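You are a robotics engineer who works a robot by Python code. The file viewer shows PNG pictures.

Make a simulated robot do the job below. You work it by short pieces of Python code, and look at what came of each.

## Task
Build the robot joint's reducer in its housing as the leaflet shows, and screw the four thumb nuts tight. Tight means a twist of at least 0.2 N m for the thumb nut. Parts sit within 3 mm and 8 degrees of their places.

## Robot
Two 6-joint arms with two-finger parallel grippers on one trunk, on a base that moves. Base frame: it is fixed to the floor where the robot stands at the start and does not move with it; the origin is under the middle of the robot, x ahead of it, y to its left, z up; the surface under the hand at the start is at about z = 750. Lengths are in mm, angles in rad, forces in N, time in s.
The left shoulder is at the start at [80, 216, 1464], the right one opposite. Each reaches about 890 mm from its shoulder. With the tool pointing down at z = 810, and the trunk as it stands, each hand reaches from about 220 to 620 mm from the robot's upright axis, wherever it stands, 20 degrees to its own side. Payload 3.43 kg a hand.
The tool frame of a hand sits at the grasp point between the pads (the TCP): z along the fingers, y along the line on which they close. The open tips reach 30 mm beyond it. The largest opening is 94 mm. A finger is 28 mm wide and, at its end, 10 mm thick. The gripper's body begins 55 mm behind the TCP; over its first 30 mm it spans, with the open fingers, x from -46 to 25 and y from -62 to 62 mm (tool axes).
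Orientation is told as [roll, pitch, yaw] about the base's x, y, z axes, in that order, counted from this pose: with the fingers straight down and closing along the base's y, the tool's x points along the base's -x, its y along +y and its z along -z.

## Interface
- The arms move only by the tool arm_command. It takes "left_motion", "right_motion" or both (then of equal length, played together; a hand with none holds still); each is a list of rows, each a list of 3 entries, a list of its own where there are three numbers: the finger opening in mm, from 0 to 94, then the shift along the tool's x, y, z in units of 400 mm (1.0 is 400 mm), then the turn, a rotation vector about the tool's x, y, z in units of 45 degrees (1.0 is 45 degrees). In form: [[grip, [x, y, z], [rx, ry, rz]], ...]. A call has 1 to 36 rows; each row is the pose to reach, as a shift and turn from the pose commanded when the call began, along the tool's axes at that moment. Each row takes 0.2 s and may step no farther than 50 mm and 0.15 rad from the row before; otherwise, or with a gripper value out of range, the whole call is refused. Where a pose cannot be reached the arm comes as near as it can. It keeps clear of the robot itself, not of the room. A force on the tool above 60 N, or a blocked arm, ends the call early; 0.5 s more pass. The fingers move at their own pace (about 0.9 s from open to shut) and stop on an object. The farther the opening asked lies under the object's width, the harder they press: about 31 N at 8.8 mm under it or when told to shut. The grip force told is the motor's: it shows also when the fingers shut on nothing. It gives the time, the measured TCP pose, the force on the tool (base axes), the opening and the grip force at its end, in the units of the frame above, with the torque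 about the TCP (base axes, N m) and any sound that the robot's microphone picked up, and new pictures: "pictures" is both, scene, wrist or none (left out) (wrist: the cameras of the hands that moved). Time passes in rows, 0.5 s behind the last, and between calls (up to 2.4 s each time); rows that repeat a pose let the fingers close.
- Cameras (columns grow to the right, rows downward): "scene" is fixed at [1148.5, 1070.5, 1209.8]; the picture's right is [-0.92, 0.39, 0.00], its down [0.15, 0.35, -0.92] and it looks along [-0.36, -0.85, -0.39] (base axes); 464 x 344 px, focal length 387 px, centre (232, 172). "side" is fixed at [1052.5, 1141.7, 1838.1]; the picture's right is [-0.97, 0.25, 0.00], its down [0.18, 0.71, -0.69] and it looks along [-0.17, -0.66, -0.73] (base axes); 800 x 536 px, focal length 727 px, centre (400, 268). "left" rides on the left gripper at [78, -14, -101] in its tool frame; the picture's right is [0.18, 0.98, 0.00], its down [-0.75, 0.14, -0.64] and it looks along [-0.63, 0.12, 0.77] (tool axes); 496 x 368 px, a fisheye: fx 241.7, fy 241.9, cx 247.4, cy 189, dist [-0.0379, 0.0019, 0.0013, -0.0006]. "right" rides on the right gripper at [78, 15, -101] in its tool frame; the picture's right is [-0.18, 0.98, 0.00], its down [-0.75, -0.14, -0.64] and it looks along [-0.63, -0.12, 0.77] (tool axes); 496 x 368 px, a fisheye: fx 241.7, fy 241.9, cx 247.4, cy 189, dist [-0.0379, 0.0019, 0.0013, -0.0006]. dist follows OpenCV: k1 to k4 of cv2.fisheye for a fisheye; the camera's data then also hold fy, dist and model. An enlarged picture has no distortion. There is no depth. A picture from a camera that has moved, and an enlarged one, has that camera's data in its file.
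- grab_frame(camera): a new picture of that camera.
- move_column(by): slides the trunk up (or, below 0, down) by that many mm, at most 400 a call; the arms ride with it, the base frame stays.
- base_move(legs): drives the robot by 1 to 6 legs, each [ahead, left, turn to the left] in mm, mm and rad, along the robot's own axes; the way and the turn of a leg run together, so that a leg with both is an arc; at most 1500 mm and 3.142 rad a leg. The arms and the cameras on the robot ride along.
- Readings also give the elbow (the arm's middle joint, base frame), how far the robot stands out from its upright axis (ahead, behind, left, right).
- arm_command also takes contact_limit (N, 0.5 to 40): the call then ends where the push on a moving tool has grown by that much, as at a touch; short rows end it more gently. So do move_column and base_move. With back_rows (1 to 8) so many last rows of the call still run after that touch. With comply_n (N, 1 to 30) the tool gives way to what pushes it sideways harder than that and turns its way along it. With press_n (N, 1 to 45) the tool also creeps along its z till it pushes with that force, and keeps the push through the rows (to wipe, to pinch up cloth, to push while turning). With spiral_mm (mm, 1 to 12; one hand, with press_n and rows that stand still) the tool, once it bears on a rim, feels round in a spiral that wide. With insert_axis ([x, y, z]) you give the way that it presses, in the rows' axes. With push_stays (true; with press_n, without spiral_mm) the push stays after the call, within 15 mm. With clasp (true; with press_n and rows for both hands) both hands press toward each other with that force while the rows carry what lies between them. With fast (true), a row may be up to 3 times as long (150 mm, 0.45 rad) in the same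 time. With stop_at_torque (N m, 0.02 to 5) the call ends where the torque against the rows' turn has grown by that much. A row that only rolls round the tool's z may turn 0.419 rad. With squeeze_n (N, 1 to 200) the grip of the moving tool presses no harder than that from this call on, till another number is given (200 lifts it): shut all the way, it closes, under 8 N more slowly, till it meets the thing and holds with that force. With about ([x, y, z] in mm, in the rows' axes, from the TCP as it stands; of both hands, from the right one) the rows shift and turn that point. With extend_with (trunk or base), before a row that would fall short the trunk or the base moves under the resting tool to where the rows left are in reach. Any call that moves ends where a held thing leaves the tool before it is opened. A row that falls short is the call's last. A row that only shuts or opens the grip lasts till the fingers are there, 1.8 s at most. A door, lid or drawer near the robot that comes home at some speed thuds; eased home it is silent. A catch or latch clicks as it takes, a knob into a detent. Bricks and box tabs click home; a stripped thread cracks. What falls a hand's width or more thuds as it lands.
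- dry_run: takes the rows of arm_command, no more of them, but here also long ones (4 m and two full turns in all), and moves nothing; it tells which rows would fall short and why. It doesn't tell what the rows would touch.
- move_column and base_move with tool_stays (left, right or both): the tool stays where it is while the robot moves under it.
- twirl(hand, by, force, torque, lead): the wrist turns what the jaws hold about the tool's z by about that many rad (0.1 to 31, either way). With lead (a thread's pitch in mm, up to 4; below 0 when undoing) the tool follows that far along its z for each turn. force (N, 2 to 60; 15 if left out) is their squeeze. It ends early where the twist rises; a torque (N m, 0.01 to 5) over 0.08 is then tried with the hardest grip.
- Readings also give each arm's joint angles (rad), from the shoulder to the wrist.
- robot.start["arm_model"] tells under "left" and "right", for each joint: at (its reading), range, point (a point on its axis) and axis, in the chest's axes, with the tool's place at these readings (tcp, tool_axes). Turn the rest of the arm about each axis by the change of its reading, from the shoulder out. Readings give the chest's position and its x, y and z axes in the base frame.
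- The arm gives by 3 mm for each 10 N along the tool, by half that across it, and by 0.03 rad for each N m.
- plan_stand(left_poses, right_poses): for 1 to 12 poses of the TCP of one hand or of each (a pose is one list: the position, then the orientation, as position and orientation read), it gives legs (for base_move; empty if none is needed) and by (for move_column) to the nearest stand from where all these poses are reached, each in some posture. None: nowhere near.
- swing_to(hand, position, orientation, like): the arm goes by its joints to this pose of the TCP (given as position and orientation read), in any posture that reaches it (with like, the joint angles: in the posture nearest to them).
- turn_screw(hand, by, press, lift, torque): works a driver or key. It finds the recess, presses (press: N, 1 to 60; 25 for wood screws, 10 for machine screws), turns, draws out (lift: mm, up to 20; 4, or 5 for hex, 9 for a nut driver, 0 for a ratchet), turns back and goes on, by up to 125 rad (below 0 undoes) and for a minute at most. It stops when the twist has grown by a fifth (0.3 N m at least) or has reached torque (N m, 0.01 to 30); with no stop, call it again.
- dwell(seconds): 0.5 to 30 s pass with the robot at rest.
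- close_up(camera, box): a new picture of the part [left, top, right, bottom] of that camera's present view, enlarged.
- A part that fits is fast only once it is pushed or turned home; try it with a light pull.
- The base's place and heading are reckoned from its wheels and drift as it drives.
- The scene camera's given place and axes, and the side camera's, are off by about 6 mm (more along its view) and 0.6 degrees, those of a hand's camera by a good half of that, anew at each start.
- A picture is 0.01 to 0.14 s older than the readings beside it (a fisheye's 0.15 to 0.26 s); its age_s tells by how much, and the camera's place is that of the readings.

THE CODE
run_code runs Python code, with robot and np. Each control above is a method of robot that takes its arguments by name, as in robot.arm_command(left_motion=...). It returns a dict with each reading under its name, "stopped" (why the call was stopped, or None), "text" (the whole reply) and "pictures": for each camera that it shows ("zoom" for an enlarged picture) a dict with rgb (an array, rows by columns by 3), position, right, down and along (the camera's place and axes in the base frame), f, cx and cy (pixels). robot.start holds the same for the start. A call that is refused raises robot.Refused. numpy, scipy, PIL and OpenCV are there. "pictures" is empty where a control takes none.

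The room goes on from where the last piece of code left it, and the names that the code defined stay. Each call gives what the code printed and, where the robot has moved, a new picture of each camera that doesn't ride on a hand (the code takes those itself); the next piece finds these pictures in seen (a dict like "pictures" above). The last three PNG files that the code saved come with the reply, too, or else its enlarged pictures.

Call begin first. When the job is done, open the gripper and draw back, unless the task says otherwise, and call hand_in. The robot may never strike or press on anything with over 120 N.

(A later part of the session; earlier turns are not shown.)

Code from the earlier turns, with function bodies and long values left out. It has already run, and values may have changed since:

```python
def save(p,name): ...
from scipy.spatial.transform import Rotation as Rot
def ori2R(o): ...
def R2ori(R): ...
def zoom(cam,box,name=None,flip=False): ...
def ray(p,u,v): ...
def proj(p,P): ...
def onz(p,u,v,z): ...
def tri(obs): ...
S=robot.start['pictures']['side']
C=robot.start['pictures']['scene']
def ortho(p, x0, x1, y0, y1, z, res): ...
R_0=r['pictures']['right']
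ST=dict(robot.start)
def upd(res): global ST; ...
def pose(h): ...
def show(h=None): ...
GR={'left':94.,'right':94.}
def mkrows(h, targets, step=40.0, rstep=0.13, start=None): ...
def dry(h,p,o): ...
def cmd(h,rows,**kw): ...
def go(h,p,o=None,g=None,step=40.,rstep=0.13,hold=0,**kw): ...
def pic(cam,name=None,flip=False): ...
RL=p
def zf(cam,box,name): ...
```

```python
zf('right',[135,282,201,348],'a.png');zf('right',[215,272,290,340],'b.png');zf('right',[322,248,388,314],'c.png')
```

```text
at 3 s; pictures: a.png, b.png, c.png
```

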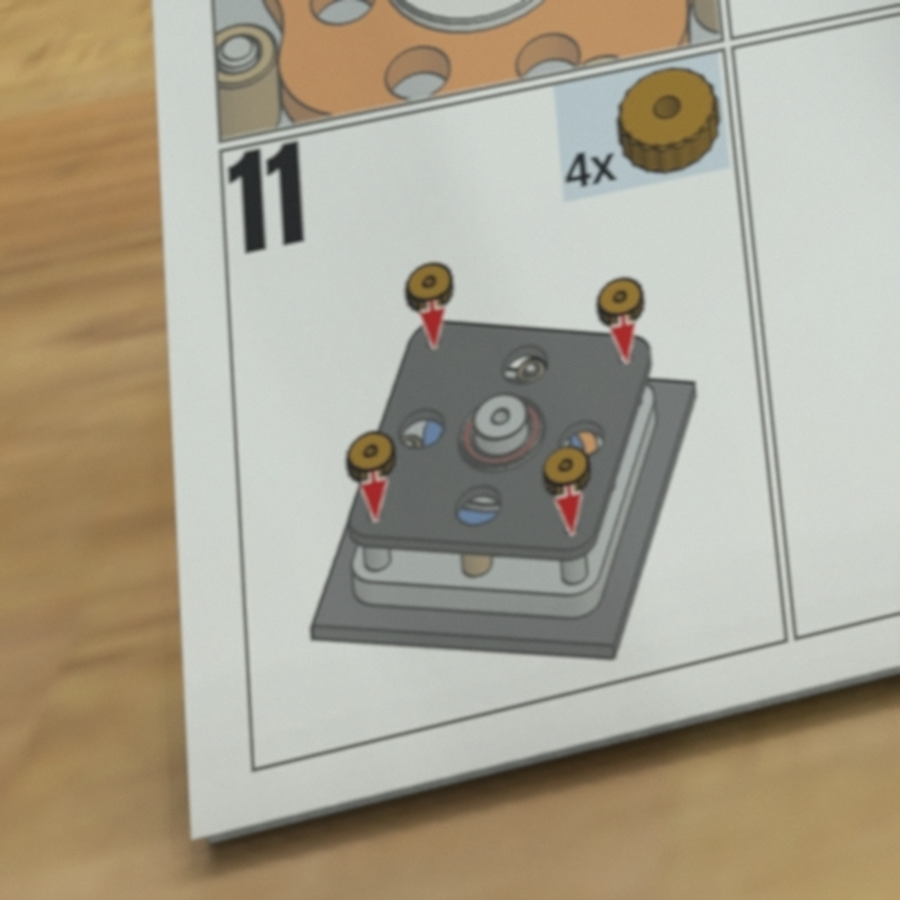

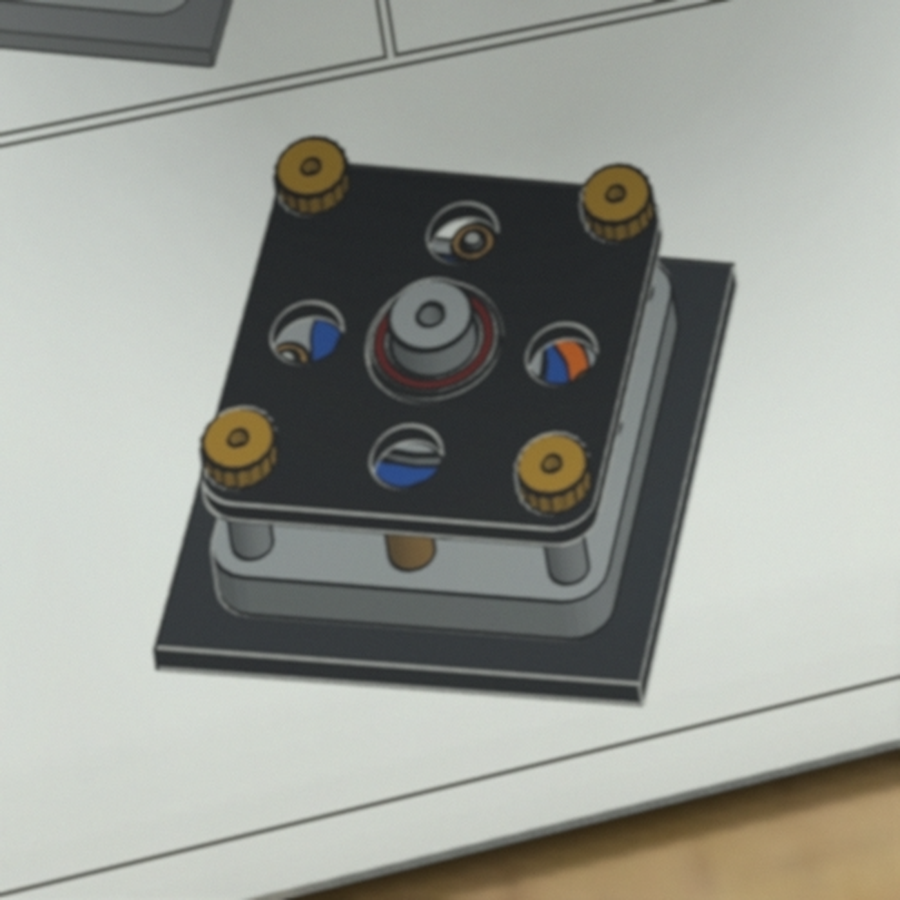

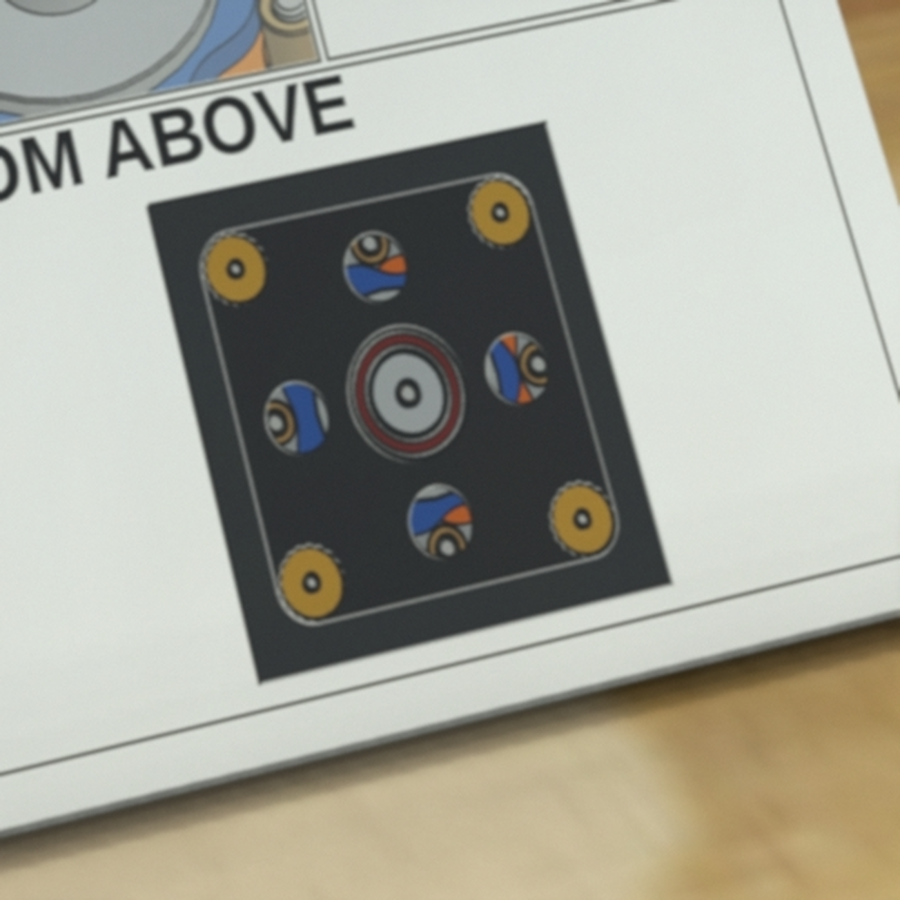

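```python
z1=zoom('side',[415,405,555,525],'a.png'); z2=zoom('scene',[270,232,390,322],'b.png'); z3=zoom('side',[470,310,640,470],'c.png')
```

```text
at 3 s; pictures: a.png, b.png, c.png
```

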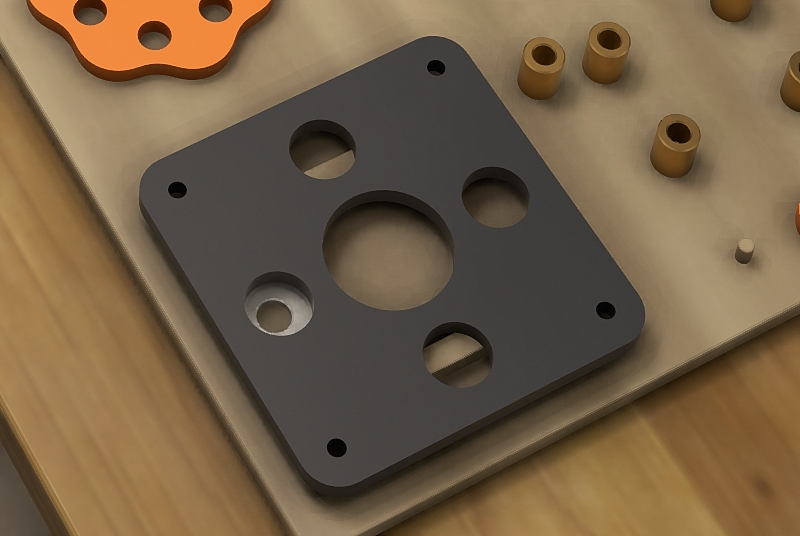

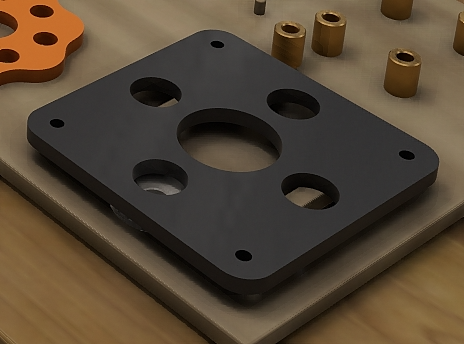

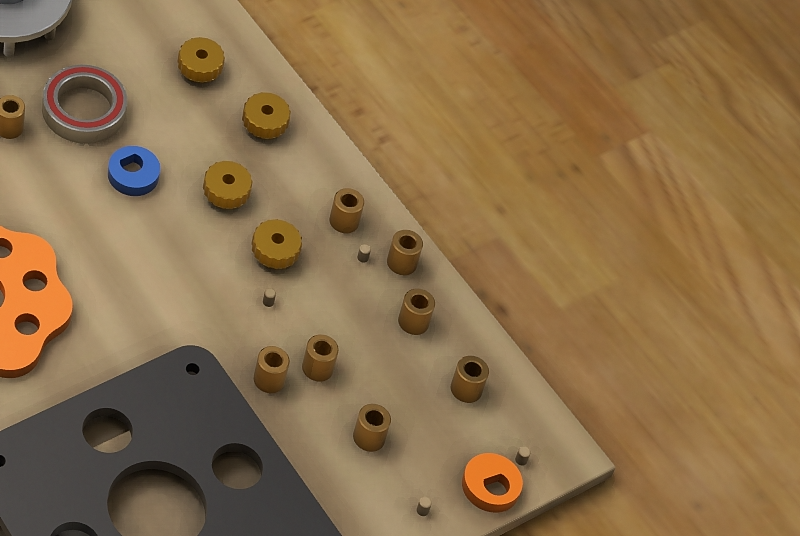

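```python
import time
t0=time.time()
z1=zoom('side',[590,170,710,300],'a.png'); z2=zoom('scene',[370,40,460,130],'b.png'); z3=zoom('side',[560,0,800,380],'c.png')
print(time.time()-t0)
```

```text
2.9466137886047363
at 3 s; pictures: a.png, b.png, c.png
```

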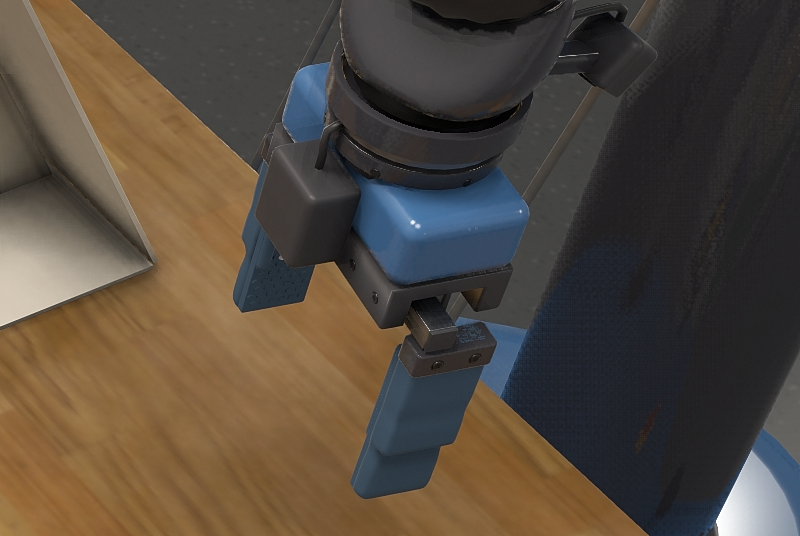

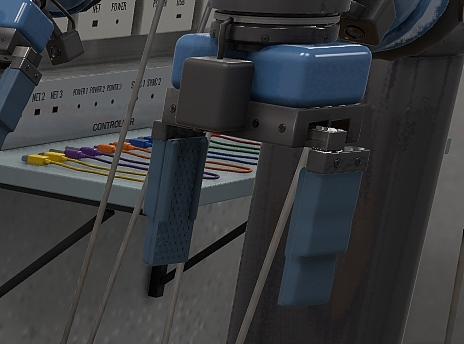

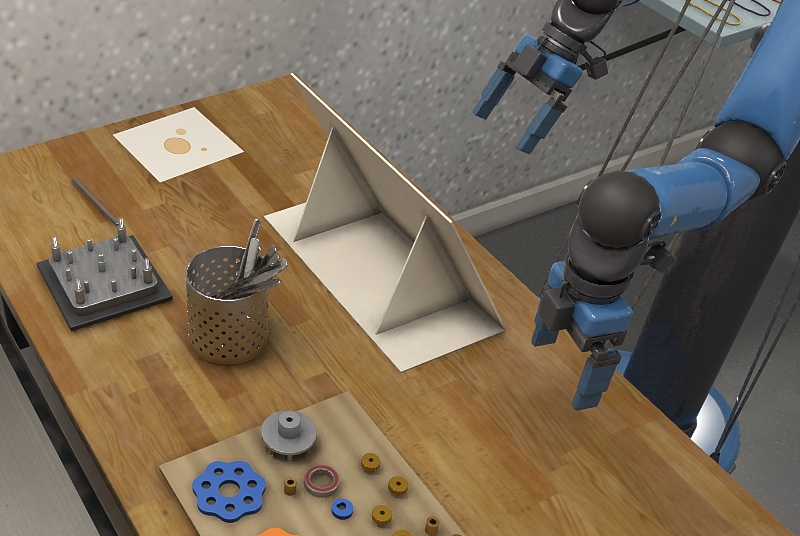

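```python
AM=robot.start['arm_model']
def fk(h,q,pts=False):
    m=AM[h]; R=np.eye(3); t=np.zeros(3); P=[]
    for i in range(7):
        a=np.array(m['axis'][i]); c=np.array(m['point'][i])
        P.append(R@c+t)
        if np.linalg.norm(a)<.5: continue
        Ri=Rot.from_rotvec(a/np.linalg.norm(a)*(q[i]-m['at'][i])).as_matrix()
        t=t+R@(c-Ri@c); R=R@Ri
    p=R@np.array(m['tcp'])+t; Rt=R@np.array(m['tool_axes']).T
    return (p,Rt,np.array(P)) if pts else (p,Rt)
def chest():
    return np.array(ST['chest position']),np.array(ST['chest axes']).T
for h in ('left','right'):
    c,Rc=chest(); p,R,P=fk(h,ST[h+'_joint angles'],True)
    print(h,c+Rc@p,ST[h+'_position'],R2ori(Rc@R),c+Rc@P[3],ST[h+'_elbow'])
from scipy.optimize import least_squares
IDX=[0,1,3,4,5,6]
def ik(h,p,R,c,Rc,q0=None):
    pl=Rc.T@(np.array(p,float)-c); Rl=Rc.T@R
    rg=np.array(AM[h]['range'])[IDX]
    if q0 is None:
        w=pl-205*Rl[:,2]-np.array(AM[h]['point'][1]); a=np.arctan2(w[1],w[0])*(1 if h=='left' else -1)
        q0=np.array([a,0.5,0,1.0,0,-1.5,0])
    def f(x):
        q=np.zeros(7);q[IDX]=x; pp,RR=fk(h,q)
        return np.r_[pp-pl,300*Rot.from_matrix(RR.T@Rl).as_rotvec()]
    s=least_squares(f,np.clip(np.array(q0)[IDX],rg[:,0]+1e-3,rg[:,1]-1e-3),bounds=(rg[:,0],rg[:,1]))
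    q=np.zeros(7);q[IDX]=s.x
    return q,np.linalg.norm(s.fun)
c,Rc=chest()
for p,o in [([120,560,1000],[-0.6,0,0.0]),([150,600,1000],[0,-0.55,-1.5]),([150,560,1050],[0,-0.5,-1.4])]:
    q,e=ik('left',p,ori2R(o),c,Rc); print(q,e,c+Rc@fk('left',q,True)[2][3])
```

```text
left [ 480.98  444.2  1018.01] [483.1, 444.1, 1018.5] [-0.  0. -0.] [ 214.29  292.48 1134.21] [215.8, 295.3, 1133.3]
right [ 328.12  -41.7  1009.51] [328.9, -41.7, 1010.7] [ 0.   -0.55  0.24] [   5.92 -290.65 1114.49] [6.9, -294.6, 1116.5]
[ 1.48  0.53  0.    0.88  0.06 -2.01 -1.47] 106.1446955696705 [  98.78  430.17 1169.89]
[ 1.44  0.58  0.    0.89  0.13 -2.01 -2.91] 78.21124230135725 [ 109.35  444.11 1181.55]
[ 1.43  0.21  0.    1.58  0.21 -2.01 -2.74] 128.45900974444805 [  94.22  324.85 1116.37]
at 3 s; pictures: none, as the robot has not moved
```

```python
c,Rc=chest()
tgt=([60,600,960],[0,-0.45,0.0])
q,e=ik('left',tgt[0],ori2R(tgt[1]),c,Rc); print(q,e)
go('left',[330,600,1010],[0,-0.1,0]); show('left')
go('left',*tgt); show('left')
p=pic('left','a.png',True)
```

```text
[ 1.84  0.12  0.    1.68  0.46 -1.9  -1.72] 1.241523030019514e-13
left p [ 327.8  599.2 1010.8] o [-0.005, -0.1, -0.003] F [0.7 0.3 0.2] T [-0.02 -0.02  0.02] w 93.9 g 0.0 stop None
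left p [ 61.4 598.9 958.5] o [0.009, -0.454, 0.003] F [ 0.1  0.2 -0.4] T [0.01 0.01 0.02] w 93.9 g 0.0 stop None
at 7 s; pictures: scene, side, a.png
```

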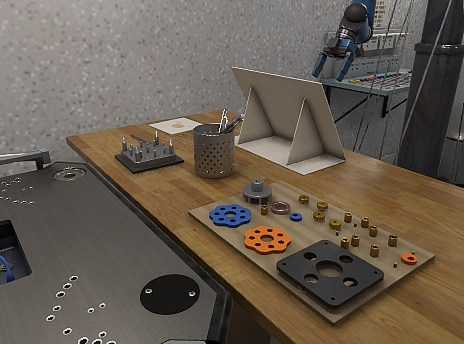

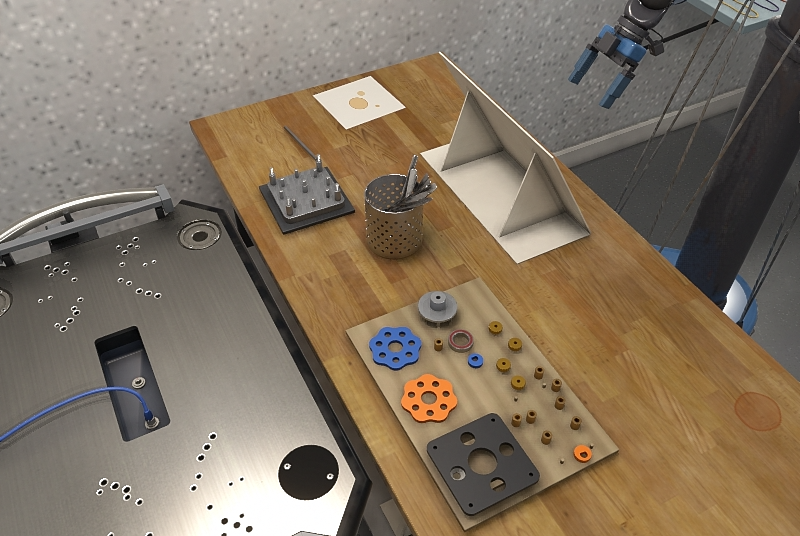

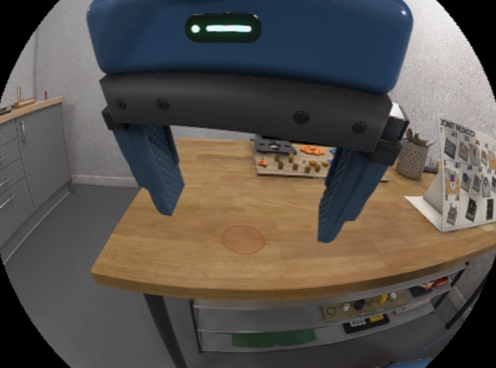

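```python
LA=pic('left')
c,Rc=chest()
tgt=([110,660,1000],[0,-0.2,-1.1])
q,e=ik('left',tgt[0],ori2R(tgt[1]),c,Rc); print(q,e)
go('left',*tgt); show('left')
LB=pic('left','a.png',True)
zf('left',[120,130,400,368],'b.png');
```

```text
[ 1.54  0.37  0.    1.49  0.11 -2.01 -2.6 ] 11.848737737885127
left p [ 89.3 633.8 980.2] o [0.04, -0.31, -0.627] F [ 0.2 -1.3 -0.7] T [ 0.01 -0.01  0.01] w 93.9 g 0.0 stop None
at 9 s; pictures: scene, side, a.png, b.png
```

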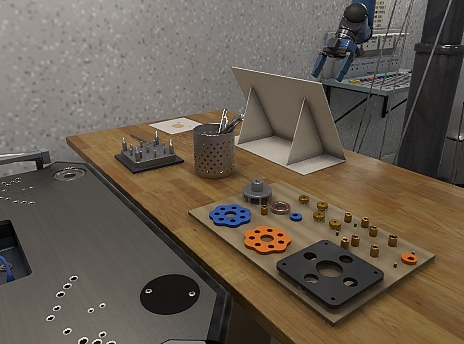

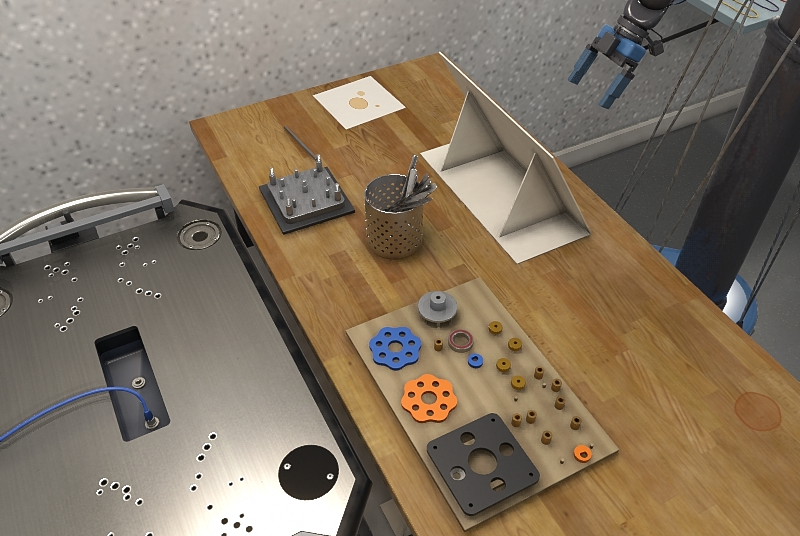

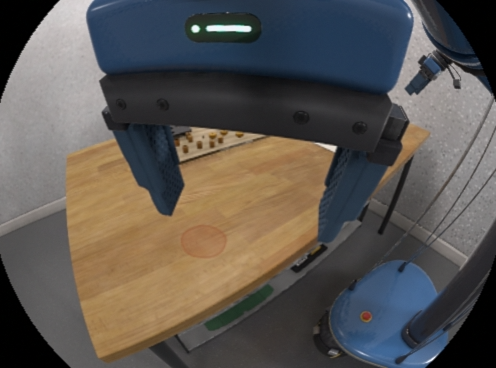

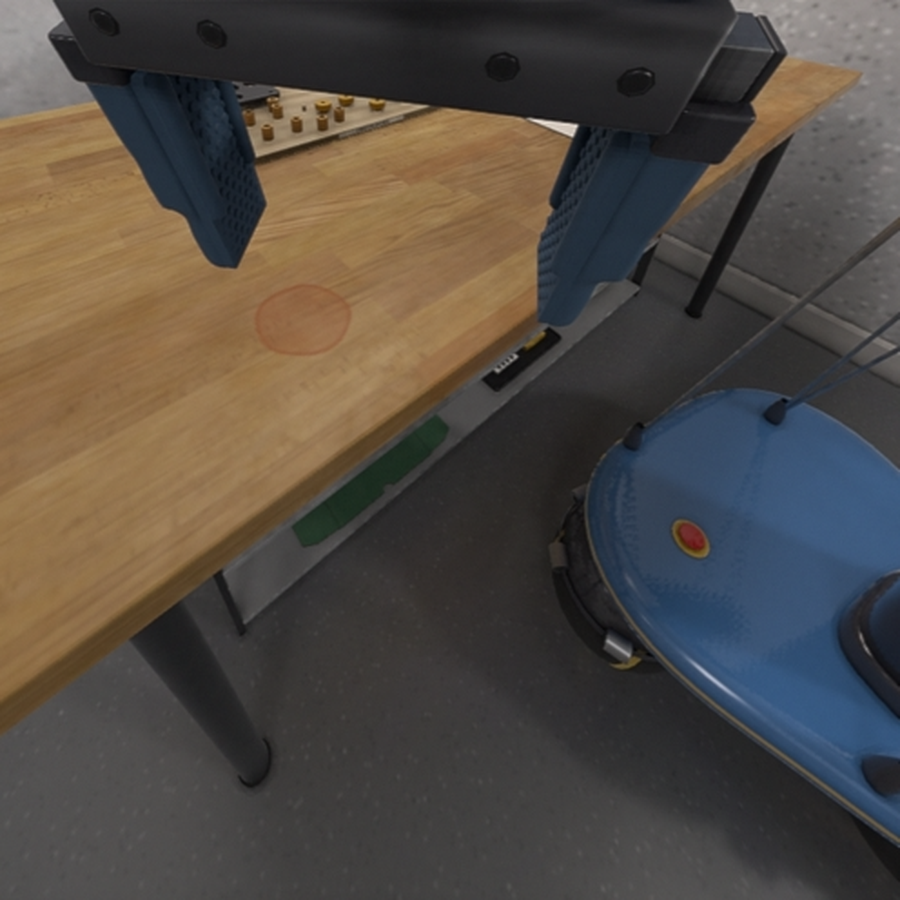

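```python
print(ST['text'])
PH=0.231
N_=np.array([np.cos(PH),np.sin(PH),0]); T_=np.array([-np.sin(PH),np.cos(PH),0])
def nt(P): return np.array([P@N_,P@T_,P[2]])
def fl(u,v): return 495-u,367-v
for n,a,z in [('shelf foot',(190,352),0),('shelf foot far',(358,228),0),('leg far',(381,234),0),('base front L',(330,312),250),('cable',(351,288),260),('cable2',(402,268),260),('cable3',(400,359),260),('column foot',(415,335),300),('base right',(410,260),250),('wheel',(314,335),60),('table corner',(101,358),750),('edge',(250,285),750),('corner far',(431,131),750),('wall',(440,250),0),('wall2',(380,212),0)]:
    P=onz(LB,*fl(*a),z); print(n,P,nt(P))
print('cable',tri([(LB,*fl(478,130)),(S,640,170)]))
P=onz(LA,*fl(200,352),0); print(nt(P)); print(nt(onz(LA,*fl(92,272),750)))
```

```text
time: 8.6
left_position: [89.3, 633.8, 980.2]
left_orientation: [0.04, -0.31, -0.627]
left_contact_force: [0.2, -1.3, -0.7]
left_wrist_torque: [0.01, -0.01, 0.01]
left_width: 93.9
left_grasp_force: 0.0
left_joint angles: [1.676, 0.279, 0.0, 1.567, 0.284, -2.009, -2.196]
left_elbow: [63.8, 347.8, 1122.2]
left hand out of reach, approached as far as the arm can: row 6 (row 6: joint 5 at its end (1 is at the shoulder); short by 10.0 mm and 0.122 rad)
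right_position: [329.0, -41.6, 1011.0]
right_orientation: [-0.001, -0.554, 0.238]
right_contact_force: [0.0, -0.1, 0.8]
right_wrist_torque: [-0.01, 0.02, -0.02]
right_width: 93.9
right_grasp_force: 0.0
right_joint angles: [-0.798, -0.393, 0.0, 2.3, -0.284, -1.431, 0.531]
right_elbow: [6.1, -288.7, 1115.2]
left joints allow a turn about the tool's z of: [0.698, -5.061]
trunk travel left (down, up): [-795.0, 45.0]
robot x, y, heading: [3.1, -5.8, 0.004]
stands out: [369.0, 332.0, 708.0, 368.0]
chest position: [0.4, 0.2, 1463.2]
chest axes: [[1.0, 0.0, -0.0001], [0.0, 1.0, 0.0], [0.0001, 0.0, 1.0]]
shelf foot [343.37 769.51   0.  ] [510.43 670.46   0.  ]
shelf foot far [ 635.12 -456.3     0.  ] [ 513.78 -589.59    0.  ]
leg far [ 500.12 -568.19    0.  ] [ 356.74 -667.6     0.  ]
base front L [190.42 242.61 250.  ] [240.91 192.57 250.  ]
cable [227.14 107.09 260.  ] [245.62  52.24 260.  ]
cable2 [ 154.51 -181.69  260.  ] [ 108.81 -212.23  260.  ]
cable3 [-148.43  150.93  260.  ] [-109.93  180.91  260.  ]
column foot [-116.51   61.95  300.  ] [-99.23  86.98 300.  ]
base right [ 159.46 -273.95  250.  ] [  92.51 -303.18  250.  ]
wheel [178.75 268.1   60.  ] [235.39 220.06  60.  ]
table corner [108.27 831.48 750.  ] [295.76 784.61 750.  ]
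edge [162.85 593.52 750.  ] [294.41 540.47 750.  ]
corner far [ 463.01 -665.04  750.  ] [ 298.45 -753.38  750.  ]
wall [  95.55 -883.8     0.  ] [-109.34 -882.2     0.  ]
wall2 [ 666.02 -756.2     0.  ] [ 475.19 -888.6     0.  ]
cable (array([156.17,  33.39, 892.33]), [104.79356519975396, 104.79356519975433])
[515.09 684.07   0.  ]
[296.45 787.11 750.  ]
at 9 s; pictures: none, as the robot has not moved
```

```python
for n,obs in [('TL',[(RL,*fl(118,222)),(R_0,467,203),(S,553,158),(C,322,83)]),('TL hands',[(RL,*fl(118,222)),(R_0,467,203),(LA,*fl(441,120))]),('TR',[(RL,*fl(386,181)),(S,440,52),(C,232,67)]),('cutlery',[(S,415,156),(C,225,110)]),('cutlery2',[(S,437,186),(C,243,115)]),('wallshelf',[(S,722,42),(C,388,86)]),('column',[(S,790,30),(C,437,48)])]:
    P,e=tri(obs); print(n,P,nt(P),np.array(e))
```

```text
TL [ 517.41  184.74 1017.95] [ 545.96   61.37 1017.95] [ 6.68  5.2   9.15 12.68]
TL hands [ 507.61  169.63 1014.23] [ 532.96   48.9  1014.23] [ 7.28  5.83 12.78]
TR [ 607.47 -223.18 1018.1 ] [ 540.24 -356.34 1018.1 ] [ 5.32 12.29  9.1 ]
cutlery [737.4   38.64 942.76] [ 726.66 -131.22  942.76] [1.76 1.76]
cutlery2 [725.88 145.23 951.28] [739.85 -24.81 951.28] [0.39 0.39]
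wallshelf [-135.94 -244.15  907.94] [-188.23 -206.54  907.94] [10.78 10.78]
column [ -62.17   27.26 1091.44] [ -54.28   40.77 1091.44] [13.75 13.75]
at 9 s; pictures: none, as the robot has not moved
```

```python
# planar arm: shoulder S, wrist W
L1=364.2;L2=319.7
def elbow(Sh,W):
    d=W-Sh; D=np.linalg.norm(d)
    if D>L1+L2-4: return None,D
    u=d/D; hz=np.array([d[0],d[1],0]); hz/=np.linalg.norm(hz)
    v=np.cross(np.cross(hz,[0,0,1.]),u); v=v if v[2]<0 else -v
    a=(L1**2-L2**2+D*D)/(2*D); return Sh+a*u+np.sqrt(L1**2-a*a)*v,D
OB=[]
for t in np.linspace(-360,55,22):
    for s in np.linspace(0,1,10): OB.append([395+(545-395)*s,t,750+268*s])
for n in np.linspace(690,840,5):
    for t in np.linspace(-180,-20,5): OB.append([n,t,950 if n<790 else 880])
OB=np.array(OB)
def segd(A,B,P):
    d=B-A; s=np.clip((P-A)@d/(d@d),0,1); return np.linalg.norm(P-(A+s[:,None]*d),axis=1).min()
def clear(Sh,W):
    E,D=elbow(Sh,W)
    if E is None: return -999,D
    return min(segd(Sh,E,OB)-58,segd(E,W,OB)-58,E[2]-750-55),D
TG=[np.array([896+a,-330+b,z+205.]) for a in(-58,58) for b in(-58,58) for z in (800,870)]
for ns in (310,340,370):
  for ts in (-500,-450,-400,-330,-250,-150,-50):
    best=None
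    for zs in range(1050,1500,10):
        cs=[clear(np.array([ns,ts,zs],float),W) for W in TG]
        c=min(x[0] for x in cs); D=max(x[1] for x in cs)
        if D<674 and (best is None or c>best[0]): best=(round(c),zs,round(D))
    print(ns,ts,best)
```

```text
310 -500 None
310 -450 (-32, 1050, 670)
310 -400 (-48, 1150, 672)
310 -330 (-46, 1190, 673)
310 -250 (-52, 1100, 665)
310 -150 None
310 -50 None
340 -500 (3, 1070, 658)
340 -450 (-23, 1070, 643)
340 -400 (-45, 1170, 649)
340 -330 (-44, 1190, 644)
340 -250 (-49, 1180, 653)
340 -150 (-49, 1140, 672)
340 -50 None
370 -500 (7, 1100, 634)
370 -450 (-19, 1060, 613)
370 -400 (-49, 1050, 600)
370 -330 (-45, 1330, 671)
370 -250 (-48, 1190, 628)
370 -150 (-49, 1240, 673)
370 -50 None
at 9 s; pictures: none, as the robot has not moved
```

```python
zs=zoom('side',[560,0,800,360],'a.png'); zc=zoom('scene',[330,0,464,200],'b.png')
zl=zf('left',[300,180,496,368],'c.png')
```

```text
at 9 s; pictures: a.png, b.png, c.png
```

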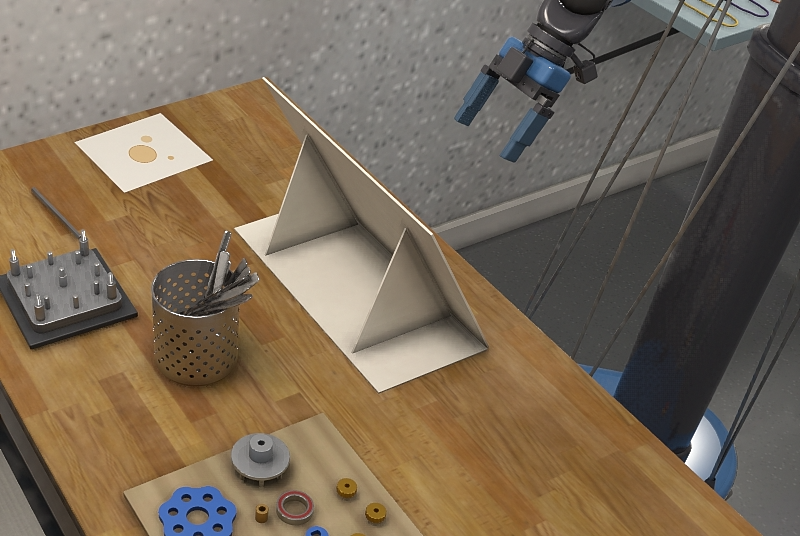

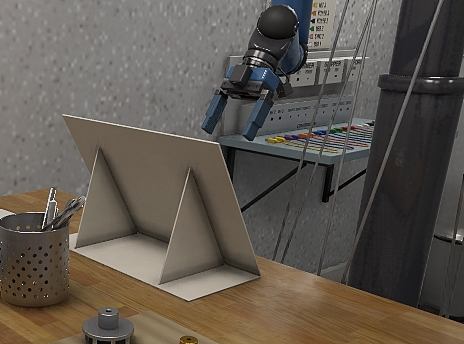

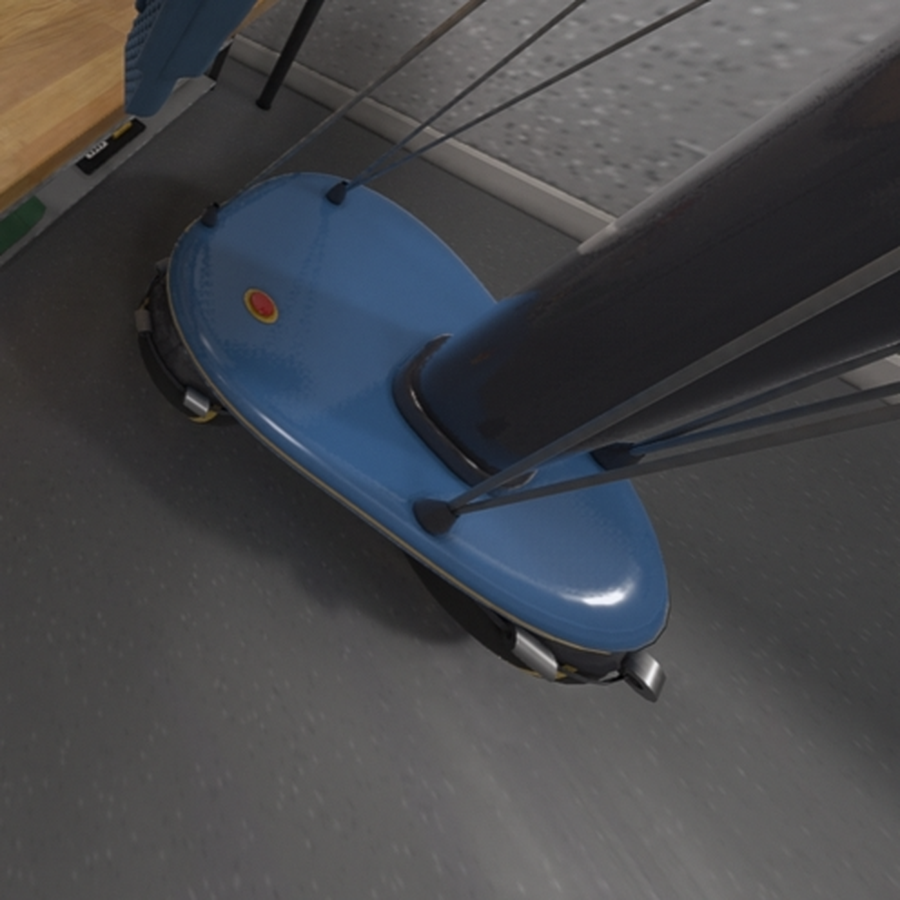

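```python
def zu(u,v,W=900): return (496-u*496/W-.5,496-v*496/W-.5)
def plane(p,a,b):
    o,d1=ray(p,*a);_,d2=ray(p,*b); n=np.cross(d1,d2); n/=np.linalg.norm(n); return n,n@o
def lineat(pls,z):
    A=np.array([n[:2] for n,d in pls]); b=np.array([d-n[2]*z for n,d in pls]); return np.linalg.lstsq(A,b,rcond=None)[0]
cab={'a':[plane(zs,(527,315),(683,0)),plane(zl,zu(338,192),zu(578,0))],
'b':[plane(zs,(533,320),(721,0)),plane(zl,zu(338,192),zu(705,0))],
'c':[plane(zs,(572,360),(729,0)),plane(zl,zu(212,212),zu(475,0))],
'd':[plane(zs,(590,378),(800,32)),plane(zl,zu(212,212),zu(475,0))],
'e':[plane(zs,(712,478),(792,290)),plane(zl,zu(435,515),zu(900,255))],
'f':[plane(zs,(712,478),(800,303)),plane(zl,zu(435,515),zu(900,410))]}
for k,v in cab.items(): print(k,[lineat(v,z) for z in (300,720,1200)])
print('anchor3',tri([(zs,712,482),(zl,*zu(432,517))]))
print('col L',[lineat([plane(zs,(620,385),(752,50)),plane(zl,zu(430,370),zu(900,35))],z) for z in (400,750)])
for a in [(170,290),(190,225),(250,182),(330,178),(420,225),(495,300),(665,600),(600,655),(500,615),(300,465),(205,390)]:
    print(a,onz(zl,*zu(*a),260))
```

```text
a [array([ 152.86, -134.42]), array([  90.97, -119.47]), array([  20.23, -102.38])]
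b [array([ 154.34, -129.28]), array([  43.08, -131.2 ]), array([ -84.08, -133.39])]
c [array([226.96, 122.04]), array([139.83,  62.08]), array([40.25, -6.44])]
d [array([226.02, 130.13]), array([132.59, 124.19]), array([ 25.81, 117.4 ])]
e [array([-141.81,  174.05]), array([-119.06,  160.36]), array([-93.05, 144.71])]
f [array([-142.7 ,  172.26]), array([-168.86,  139.68]), array([-198.76,  102.45])]
anchor3 (array([-139.47,  182.55,  311.28]), [5.139031820361293, 5.139031820361401])
col L [array([-74.25, -54.27]), array([-69.57, -51.85])]
(170, 290) [170.85 262.37 260.  ]
(190, 225) [239.2 144.8 260. ]
(250, 182) [254.25 -42.59 260.  ]
(330, 178) [ 189.27 -208.29  260.  ]
(420, 225) [  52.65 -263.3   260.  ]
(495, 300) [ -70.11 -225.71  260.  ]
(665, 600) [-287.58   -8.83  260.  ]
(600, 655) [-269.46  106.49  260.  ]
(500, 615) [-214.46  169.4   260.  ]
(300, 465) [-52.54 258.46 260.  ]
(205, 390) [ 52.57 311.39 260.  ]
at 9 s; pictures: none, as the robot has not moved
```

```python
o,d=ray(zc,220,140); s=(-885-o@T_)/(d@T_); P=o+s*d; print('wall shelf',nt(P), nt(onz(zc,345,165,P[2])), nt(onz(zs,715,45,P[2])))
c,Rc=chest()
q=np.array([1.8,0.2,0,1.6,0.0,-1.3,0.9]); p,R=fk('left',q); print(c+Rc@p,R2ori(Rc@R))
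go('left',[60,600,990],[0,-0.2,0.8]); show('left')
go('left',c+Rc@p,Rc@R); show('left'); print(ST['left_joint angles'])
LC=pic('left','a.png',True)
```

```text
wall shelf [-554.73 -885.    797.29] [-518.35 -353.45  797.29] [-462.2  -368.73  797.29]
[-38.92 726.18 971.87] [-0.4  -0.3   2.76]
left p [ 58.7 601.5 992.6] o [0.007, -0.198, 0.807] F [ 1.   0.  -0.3] T [-0.01  0.01 -0.02] w 93.9 g 0.1 stop None
left p [-38.7 726.8 967.9] o [-0.401, -0.299, 2.758] F [-0.1  0.  -0.5] T [-0.02  0.02 -0.01] w 93.9 g 0.1 stop None
[1.798, 0.199, 0.0, 1.593, 0.0, -1.295, 0.899]
at 15 s; pictures: scene, side, a.png
```

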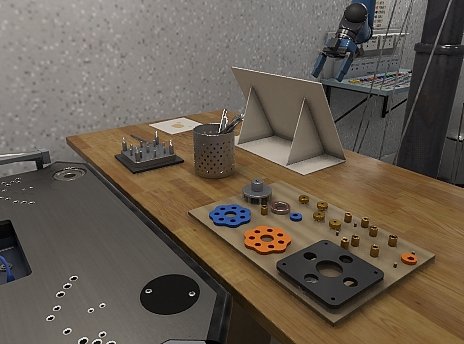

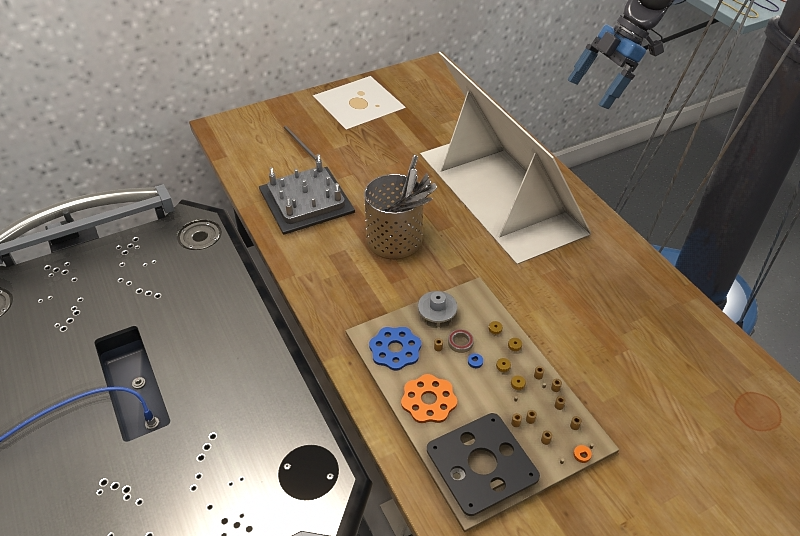

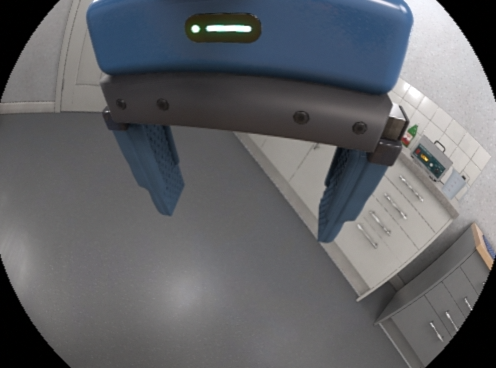

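```python
go('left',[60,600,950],[0,-0.05,0.9]); 
go('left',[190,490,900],[0,0,0.6]); show('left'); print(ST['left_joint angles'])
go('right',[330,-200,1040],[0,-0.4,0.0]); show('right'); print(ST['right_joint angles'],ST['right_elbow'],ST['stands out'])
def basepose():
    x,y,h=ST['robot x, y, heading']; return np.array([x,y,0.]),h
res=upd(robot.base_move(legs=[[0,0,0.83],[0,0,0.825]])); print(res['text'])
```

```text
left p [190.9 488.7 901.5] o [0.001, -0.005, 0.601] F [0.2 0.2 0.3] T [ 0.01 -0.06  0.  ] w 93.9 g 0.1 stop None
[1.189, -0.175, 0.0, 1.88, 0.003, -1.702, -0.585]
right p [ 330.4 -199.2 1038.6] o [0.003, -0.393, -0.005] F [0.  0.5 0.2] T [-0.01 -0.01  0.01] w 93.9 g 0.1 stop None
[-0.094, -0.466, 0.0, 2.489, -0.035, -1.632, 0.087] [-53.0, -227.7, 1122.0] [355.0, 332.0, 548.0, 304.0]
time: 25.5
left_position: [-507.5, 130.2, 899.8]
left_orientation: [-0.004, -0.008, 2.293]
left_contact_force: [-1.0, 0.0, -0.4]
left_wrist_torque: [-0.02, 0.0, -0.01]
left_width: 93.9
left_grasp_force: 0.0
left_joint angles: [1.192, -0.175, 0.0, 1.88, 0.007, -1.702, -0.588]
left_elbow: [-199.1, 47.0, 1099.0]
right_position: [157.0, 351.5, 1038.7]
right_orientation: [-0.001, -0.395, 1.688]
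right_contact_force: [-0.6, -0.5, 0.8]
right_wrist_torque: [0.02, 0.01, 0.01]
right_width: 93.9
right_grasp_force: 0.1
right_joint angles: [-0.099, -0.464, 0.0, 2.489, -0.042, -1.632, 0.093]
right_elbow: [235.3, -18.8, 1122.0]
trunk travel left (down, up): [-795.0, 45.0]
robot x, y, heading: [1.8, -0.4, 1.687]
stands out: [355.0, 398.0, 548.0, 362.0]
chest position: [0.1, 0.1, 1463.2]
chest axes: [[-0.1189, 0.9929, 0.0], [-0.9929, -0.1189, -0.0002], [-0.0002, 0.0, 1.0]]
at 26 s; pictures: scene, side
```

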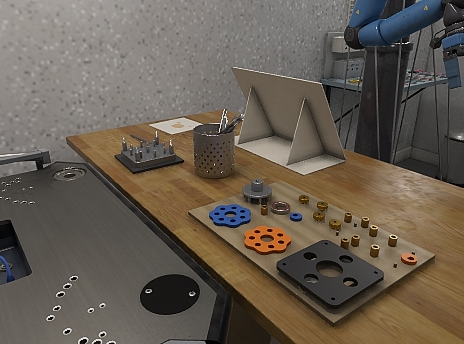

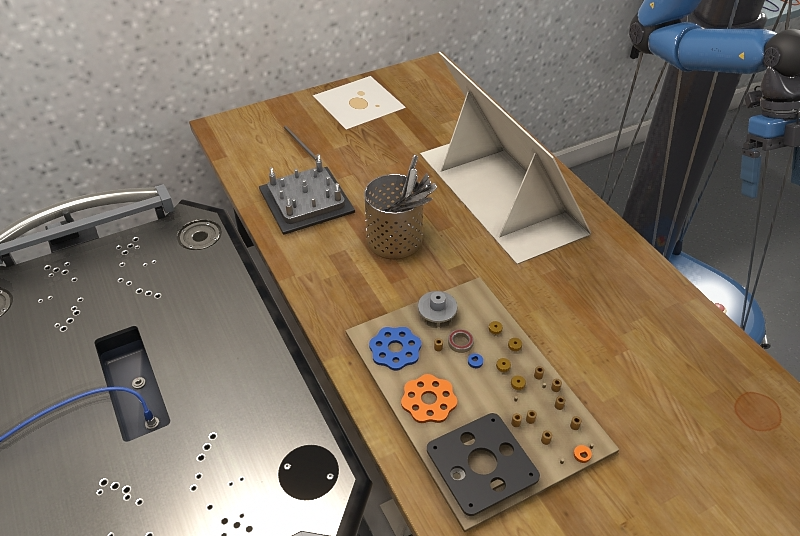

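```python
def W(n,t,z=0.): return N_*n+T_*t+np.array([0,0,z])
def drive(n,t,head=None,**kw):
    b,h=basepose(); d=W(n,t)-b
    dh=0 if head is None else head-h
    hm=h+dh/2
    leg=[float(d[0]*np.cos(hm)+d[1]*np.sin(hm)),float(-d[0]*np.sin(hm)+d[1]*np.cos(hm)),float(dh)]
    res=upd(robot.base_move(legs=[leg],**kw))
    if res['stopped']: print('STOPPED',res['stopped'])
    b,h=basepose(); print('base',nt(b)[:2],round(h,4))
    return res
res=drive(100,200)
go('right',W(560,420,1020),[0,-0.15,0.8]);show('right'); print(ST['right_joint angles'],ST['right_elbow'])
zs=zoom('side',[560,0,800,536],'a.png')
```

```text
base [100.76 203.02] 1.689
right p [ 303.6  559.3 1029.7] o [0.027, -0.298, 1.328] F [-0.8 -0.2  0.5] T [ 0.04  0.   -0.01] w 93.9 g 0.1 stop None
[0.351, -0.45, 0.0, 2.475, 0.024, -1.726, 0.016] [220.4, 205.6, 1119.2]
at 29 s; pictures: scene, side, a.png
```

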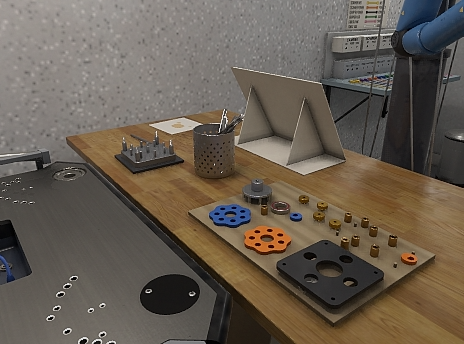

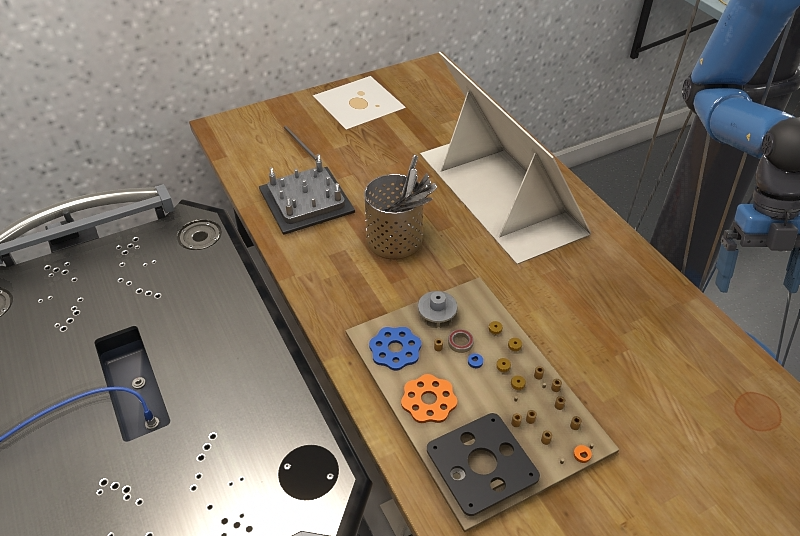

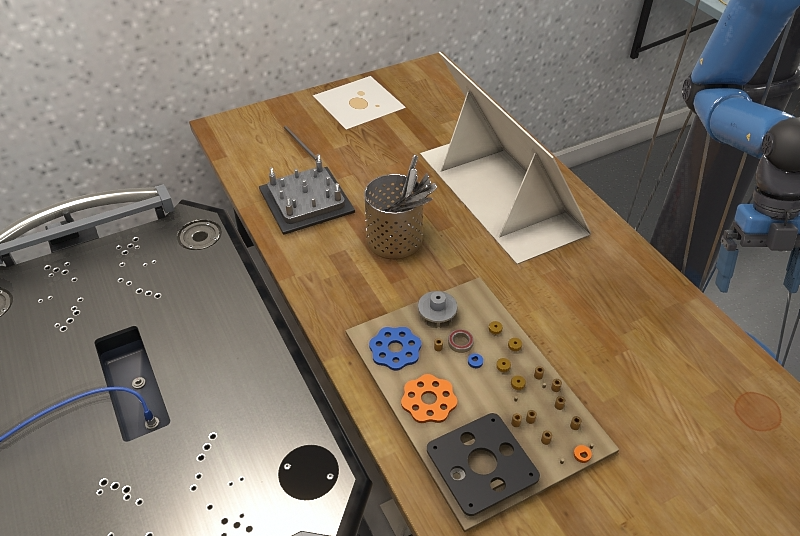

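```python
print(ST['text'])
```

```text
time: 29.0
left_position: [-458.2, 351.9, 901.7]
left_orientation: [-0.004, -0.007, 2.293]
left_contact_force: [-1.2, 0.1, 2.1]
left_wrist_torque: [-0.01, -0.06, -0.01]
left_width: 93.9
left_grasp_force: 0.1
left_joint angles: [1.192, -0.175, 0.0, 1.88, 0.007, -1.702, -0.588]
left_elbow: [-150.6, 263.4, 1101.3]
right_position: [303.6, 559.3, 1029.7]
right_orientation: [0.027, -0.298, 1.328]
right_contact_force: [-0.8, -0.2, 0.5]
right_wrist_torque: [0.04, 0.0, -0.01]
right_width: 93.9
right_grasp_force: 0.1
right_joint angles: [0.351, -0.45, 0.0, 2.475, 0.024, -1.726, 0.016]
right_elbow: [220.4, 205.6, 1119.2]
right hand out of reach, approached as far as the arm can: row 4 (row 4: the arm would meet the robot's body; short by 25.0 mm and 0.087 rad)
right joints allow a turn about the tool's z of: [2.967, -2.967]
trunk travel left (down, up): [-795.0, 45.0]
robot x, y, heading: [51.6, 220.9, 1.689]
stands out: [345.0, 378.0, 548.0, 356.0]
chest position: [49.7, 220.9, 1463.0]
chest axes: [[-0.1184, 0.993, -0.0003], [-0.993, -0.1184, 0.0001], [0.0001, 0.0004, 1.0]]
at 29 s; pictures: none, as the robot has not moved
```

```python
def extra(res):
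    keys=('time:','left_','right_','trunk travel','robot x','stands out','chest ','right joints allow','left joints allow')
    for ln in res['text'].split('\n'):
        if not ln.startswith(keys): print('  !',ln)
def cmd(h,rows,**kw):
    res=upd(robot.arm_command(**{h+'_motion':rows},**kw))
    GR[h]=rows[-1][0]
    extra(res)
    return res
def shoulder(h='right'):
    c,Rc=chest(); return c+Rc@np.array(AM[h]['point'][1])
def st():
    p,R=pose('right'); q=np.array(ST['right_joint angles']); Wr=p-205*R[:,2]
    print('tcp nt',nt(p),'o',np.round(np.array(ST['right_orientation'])-[0,0,PH],3).tolist(),'F',np.array(ST['right_contact_force']),'w',ST['right_width'],'g',ST['right_grasp_force'],'| sh',nt(shoulder()).round(0),'el',nt(np.array(ST['right_elbow'])).round(0),'D',round(np.linalg.norm(Wr-shoulder())),'q',q[IDX],'clr',round(armclear(nt(shoulder()),nt(np.array(ST['right_elbow'])),nt(Wr))))
def armclear(Sh,E,Wr): return min(segd(Sh,E,OB)-58,segd(E,Wr,OB)-58,E[2]-750-55)
def OR(yaw=0.,pitch=0.,roll=0.): return ori2R([roll,pitch,PH+yaw])
go('right',W(540,620,1000),OR(0.9,-0.1));st()
go('right',W(720,400,960),OR(0.0,-0.0));st()
pb=pic('right','a.png',True)
```

```text
tcp nt [ 537.12  620.   1001.  ] o [0.003, -0.102, 0.898] F [-0.5 -0.3  0.6] w 93.9 g 0.1 | sh [ 322.  257. 1464.] el [ 372.  341. 1112.] D 478 q [ 0.42  0.17  1.82 -0.01 -1.88  0.14] clr 290
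tcp nt [722.23 400.28 962.2 ] o [0.002, -0.002, 0.002] F [-0.2  0.5 -0.1] w 93.9 g 0.1 | sh [ 321.  257. 1464.] el [ 422.  293. 1115.] D 518 q [ 1.12  0.2   1.65  0.   -1.84  0.34] clr 227
at 33 s; pictures: scene, side, a.png
```

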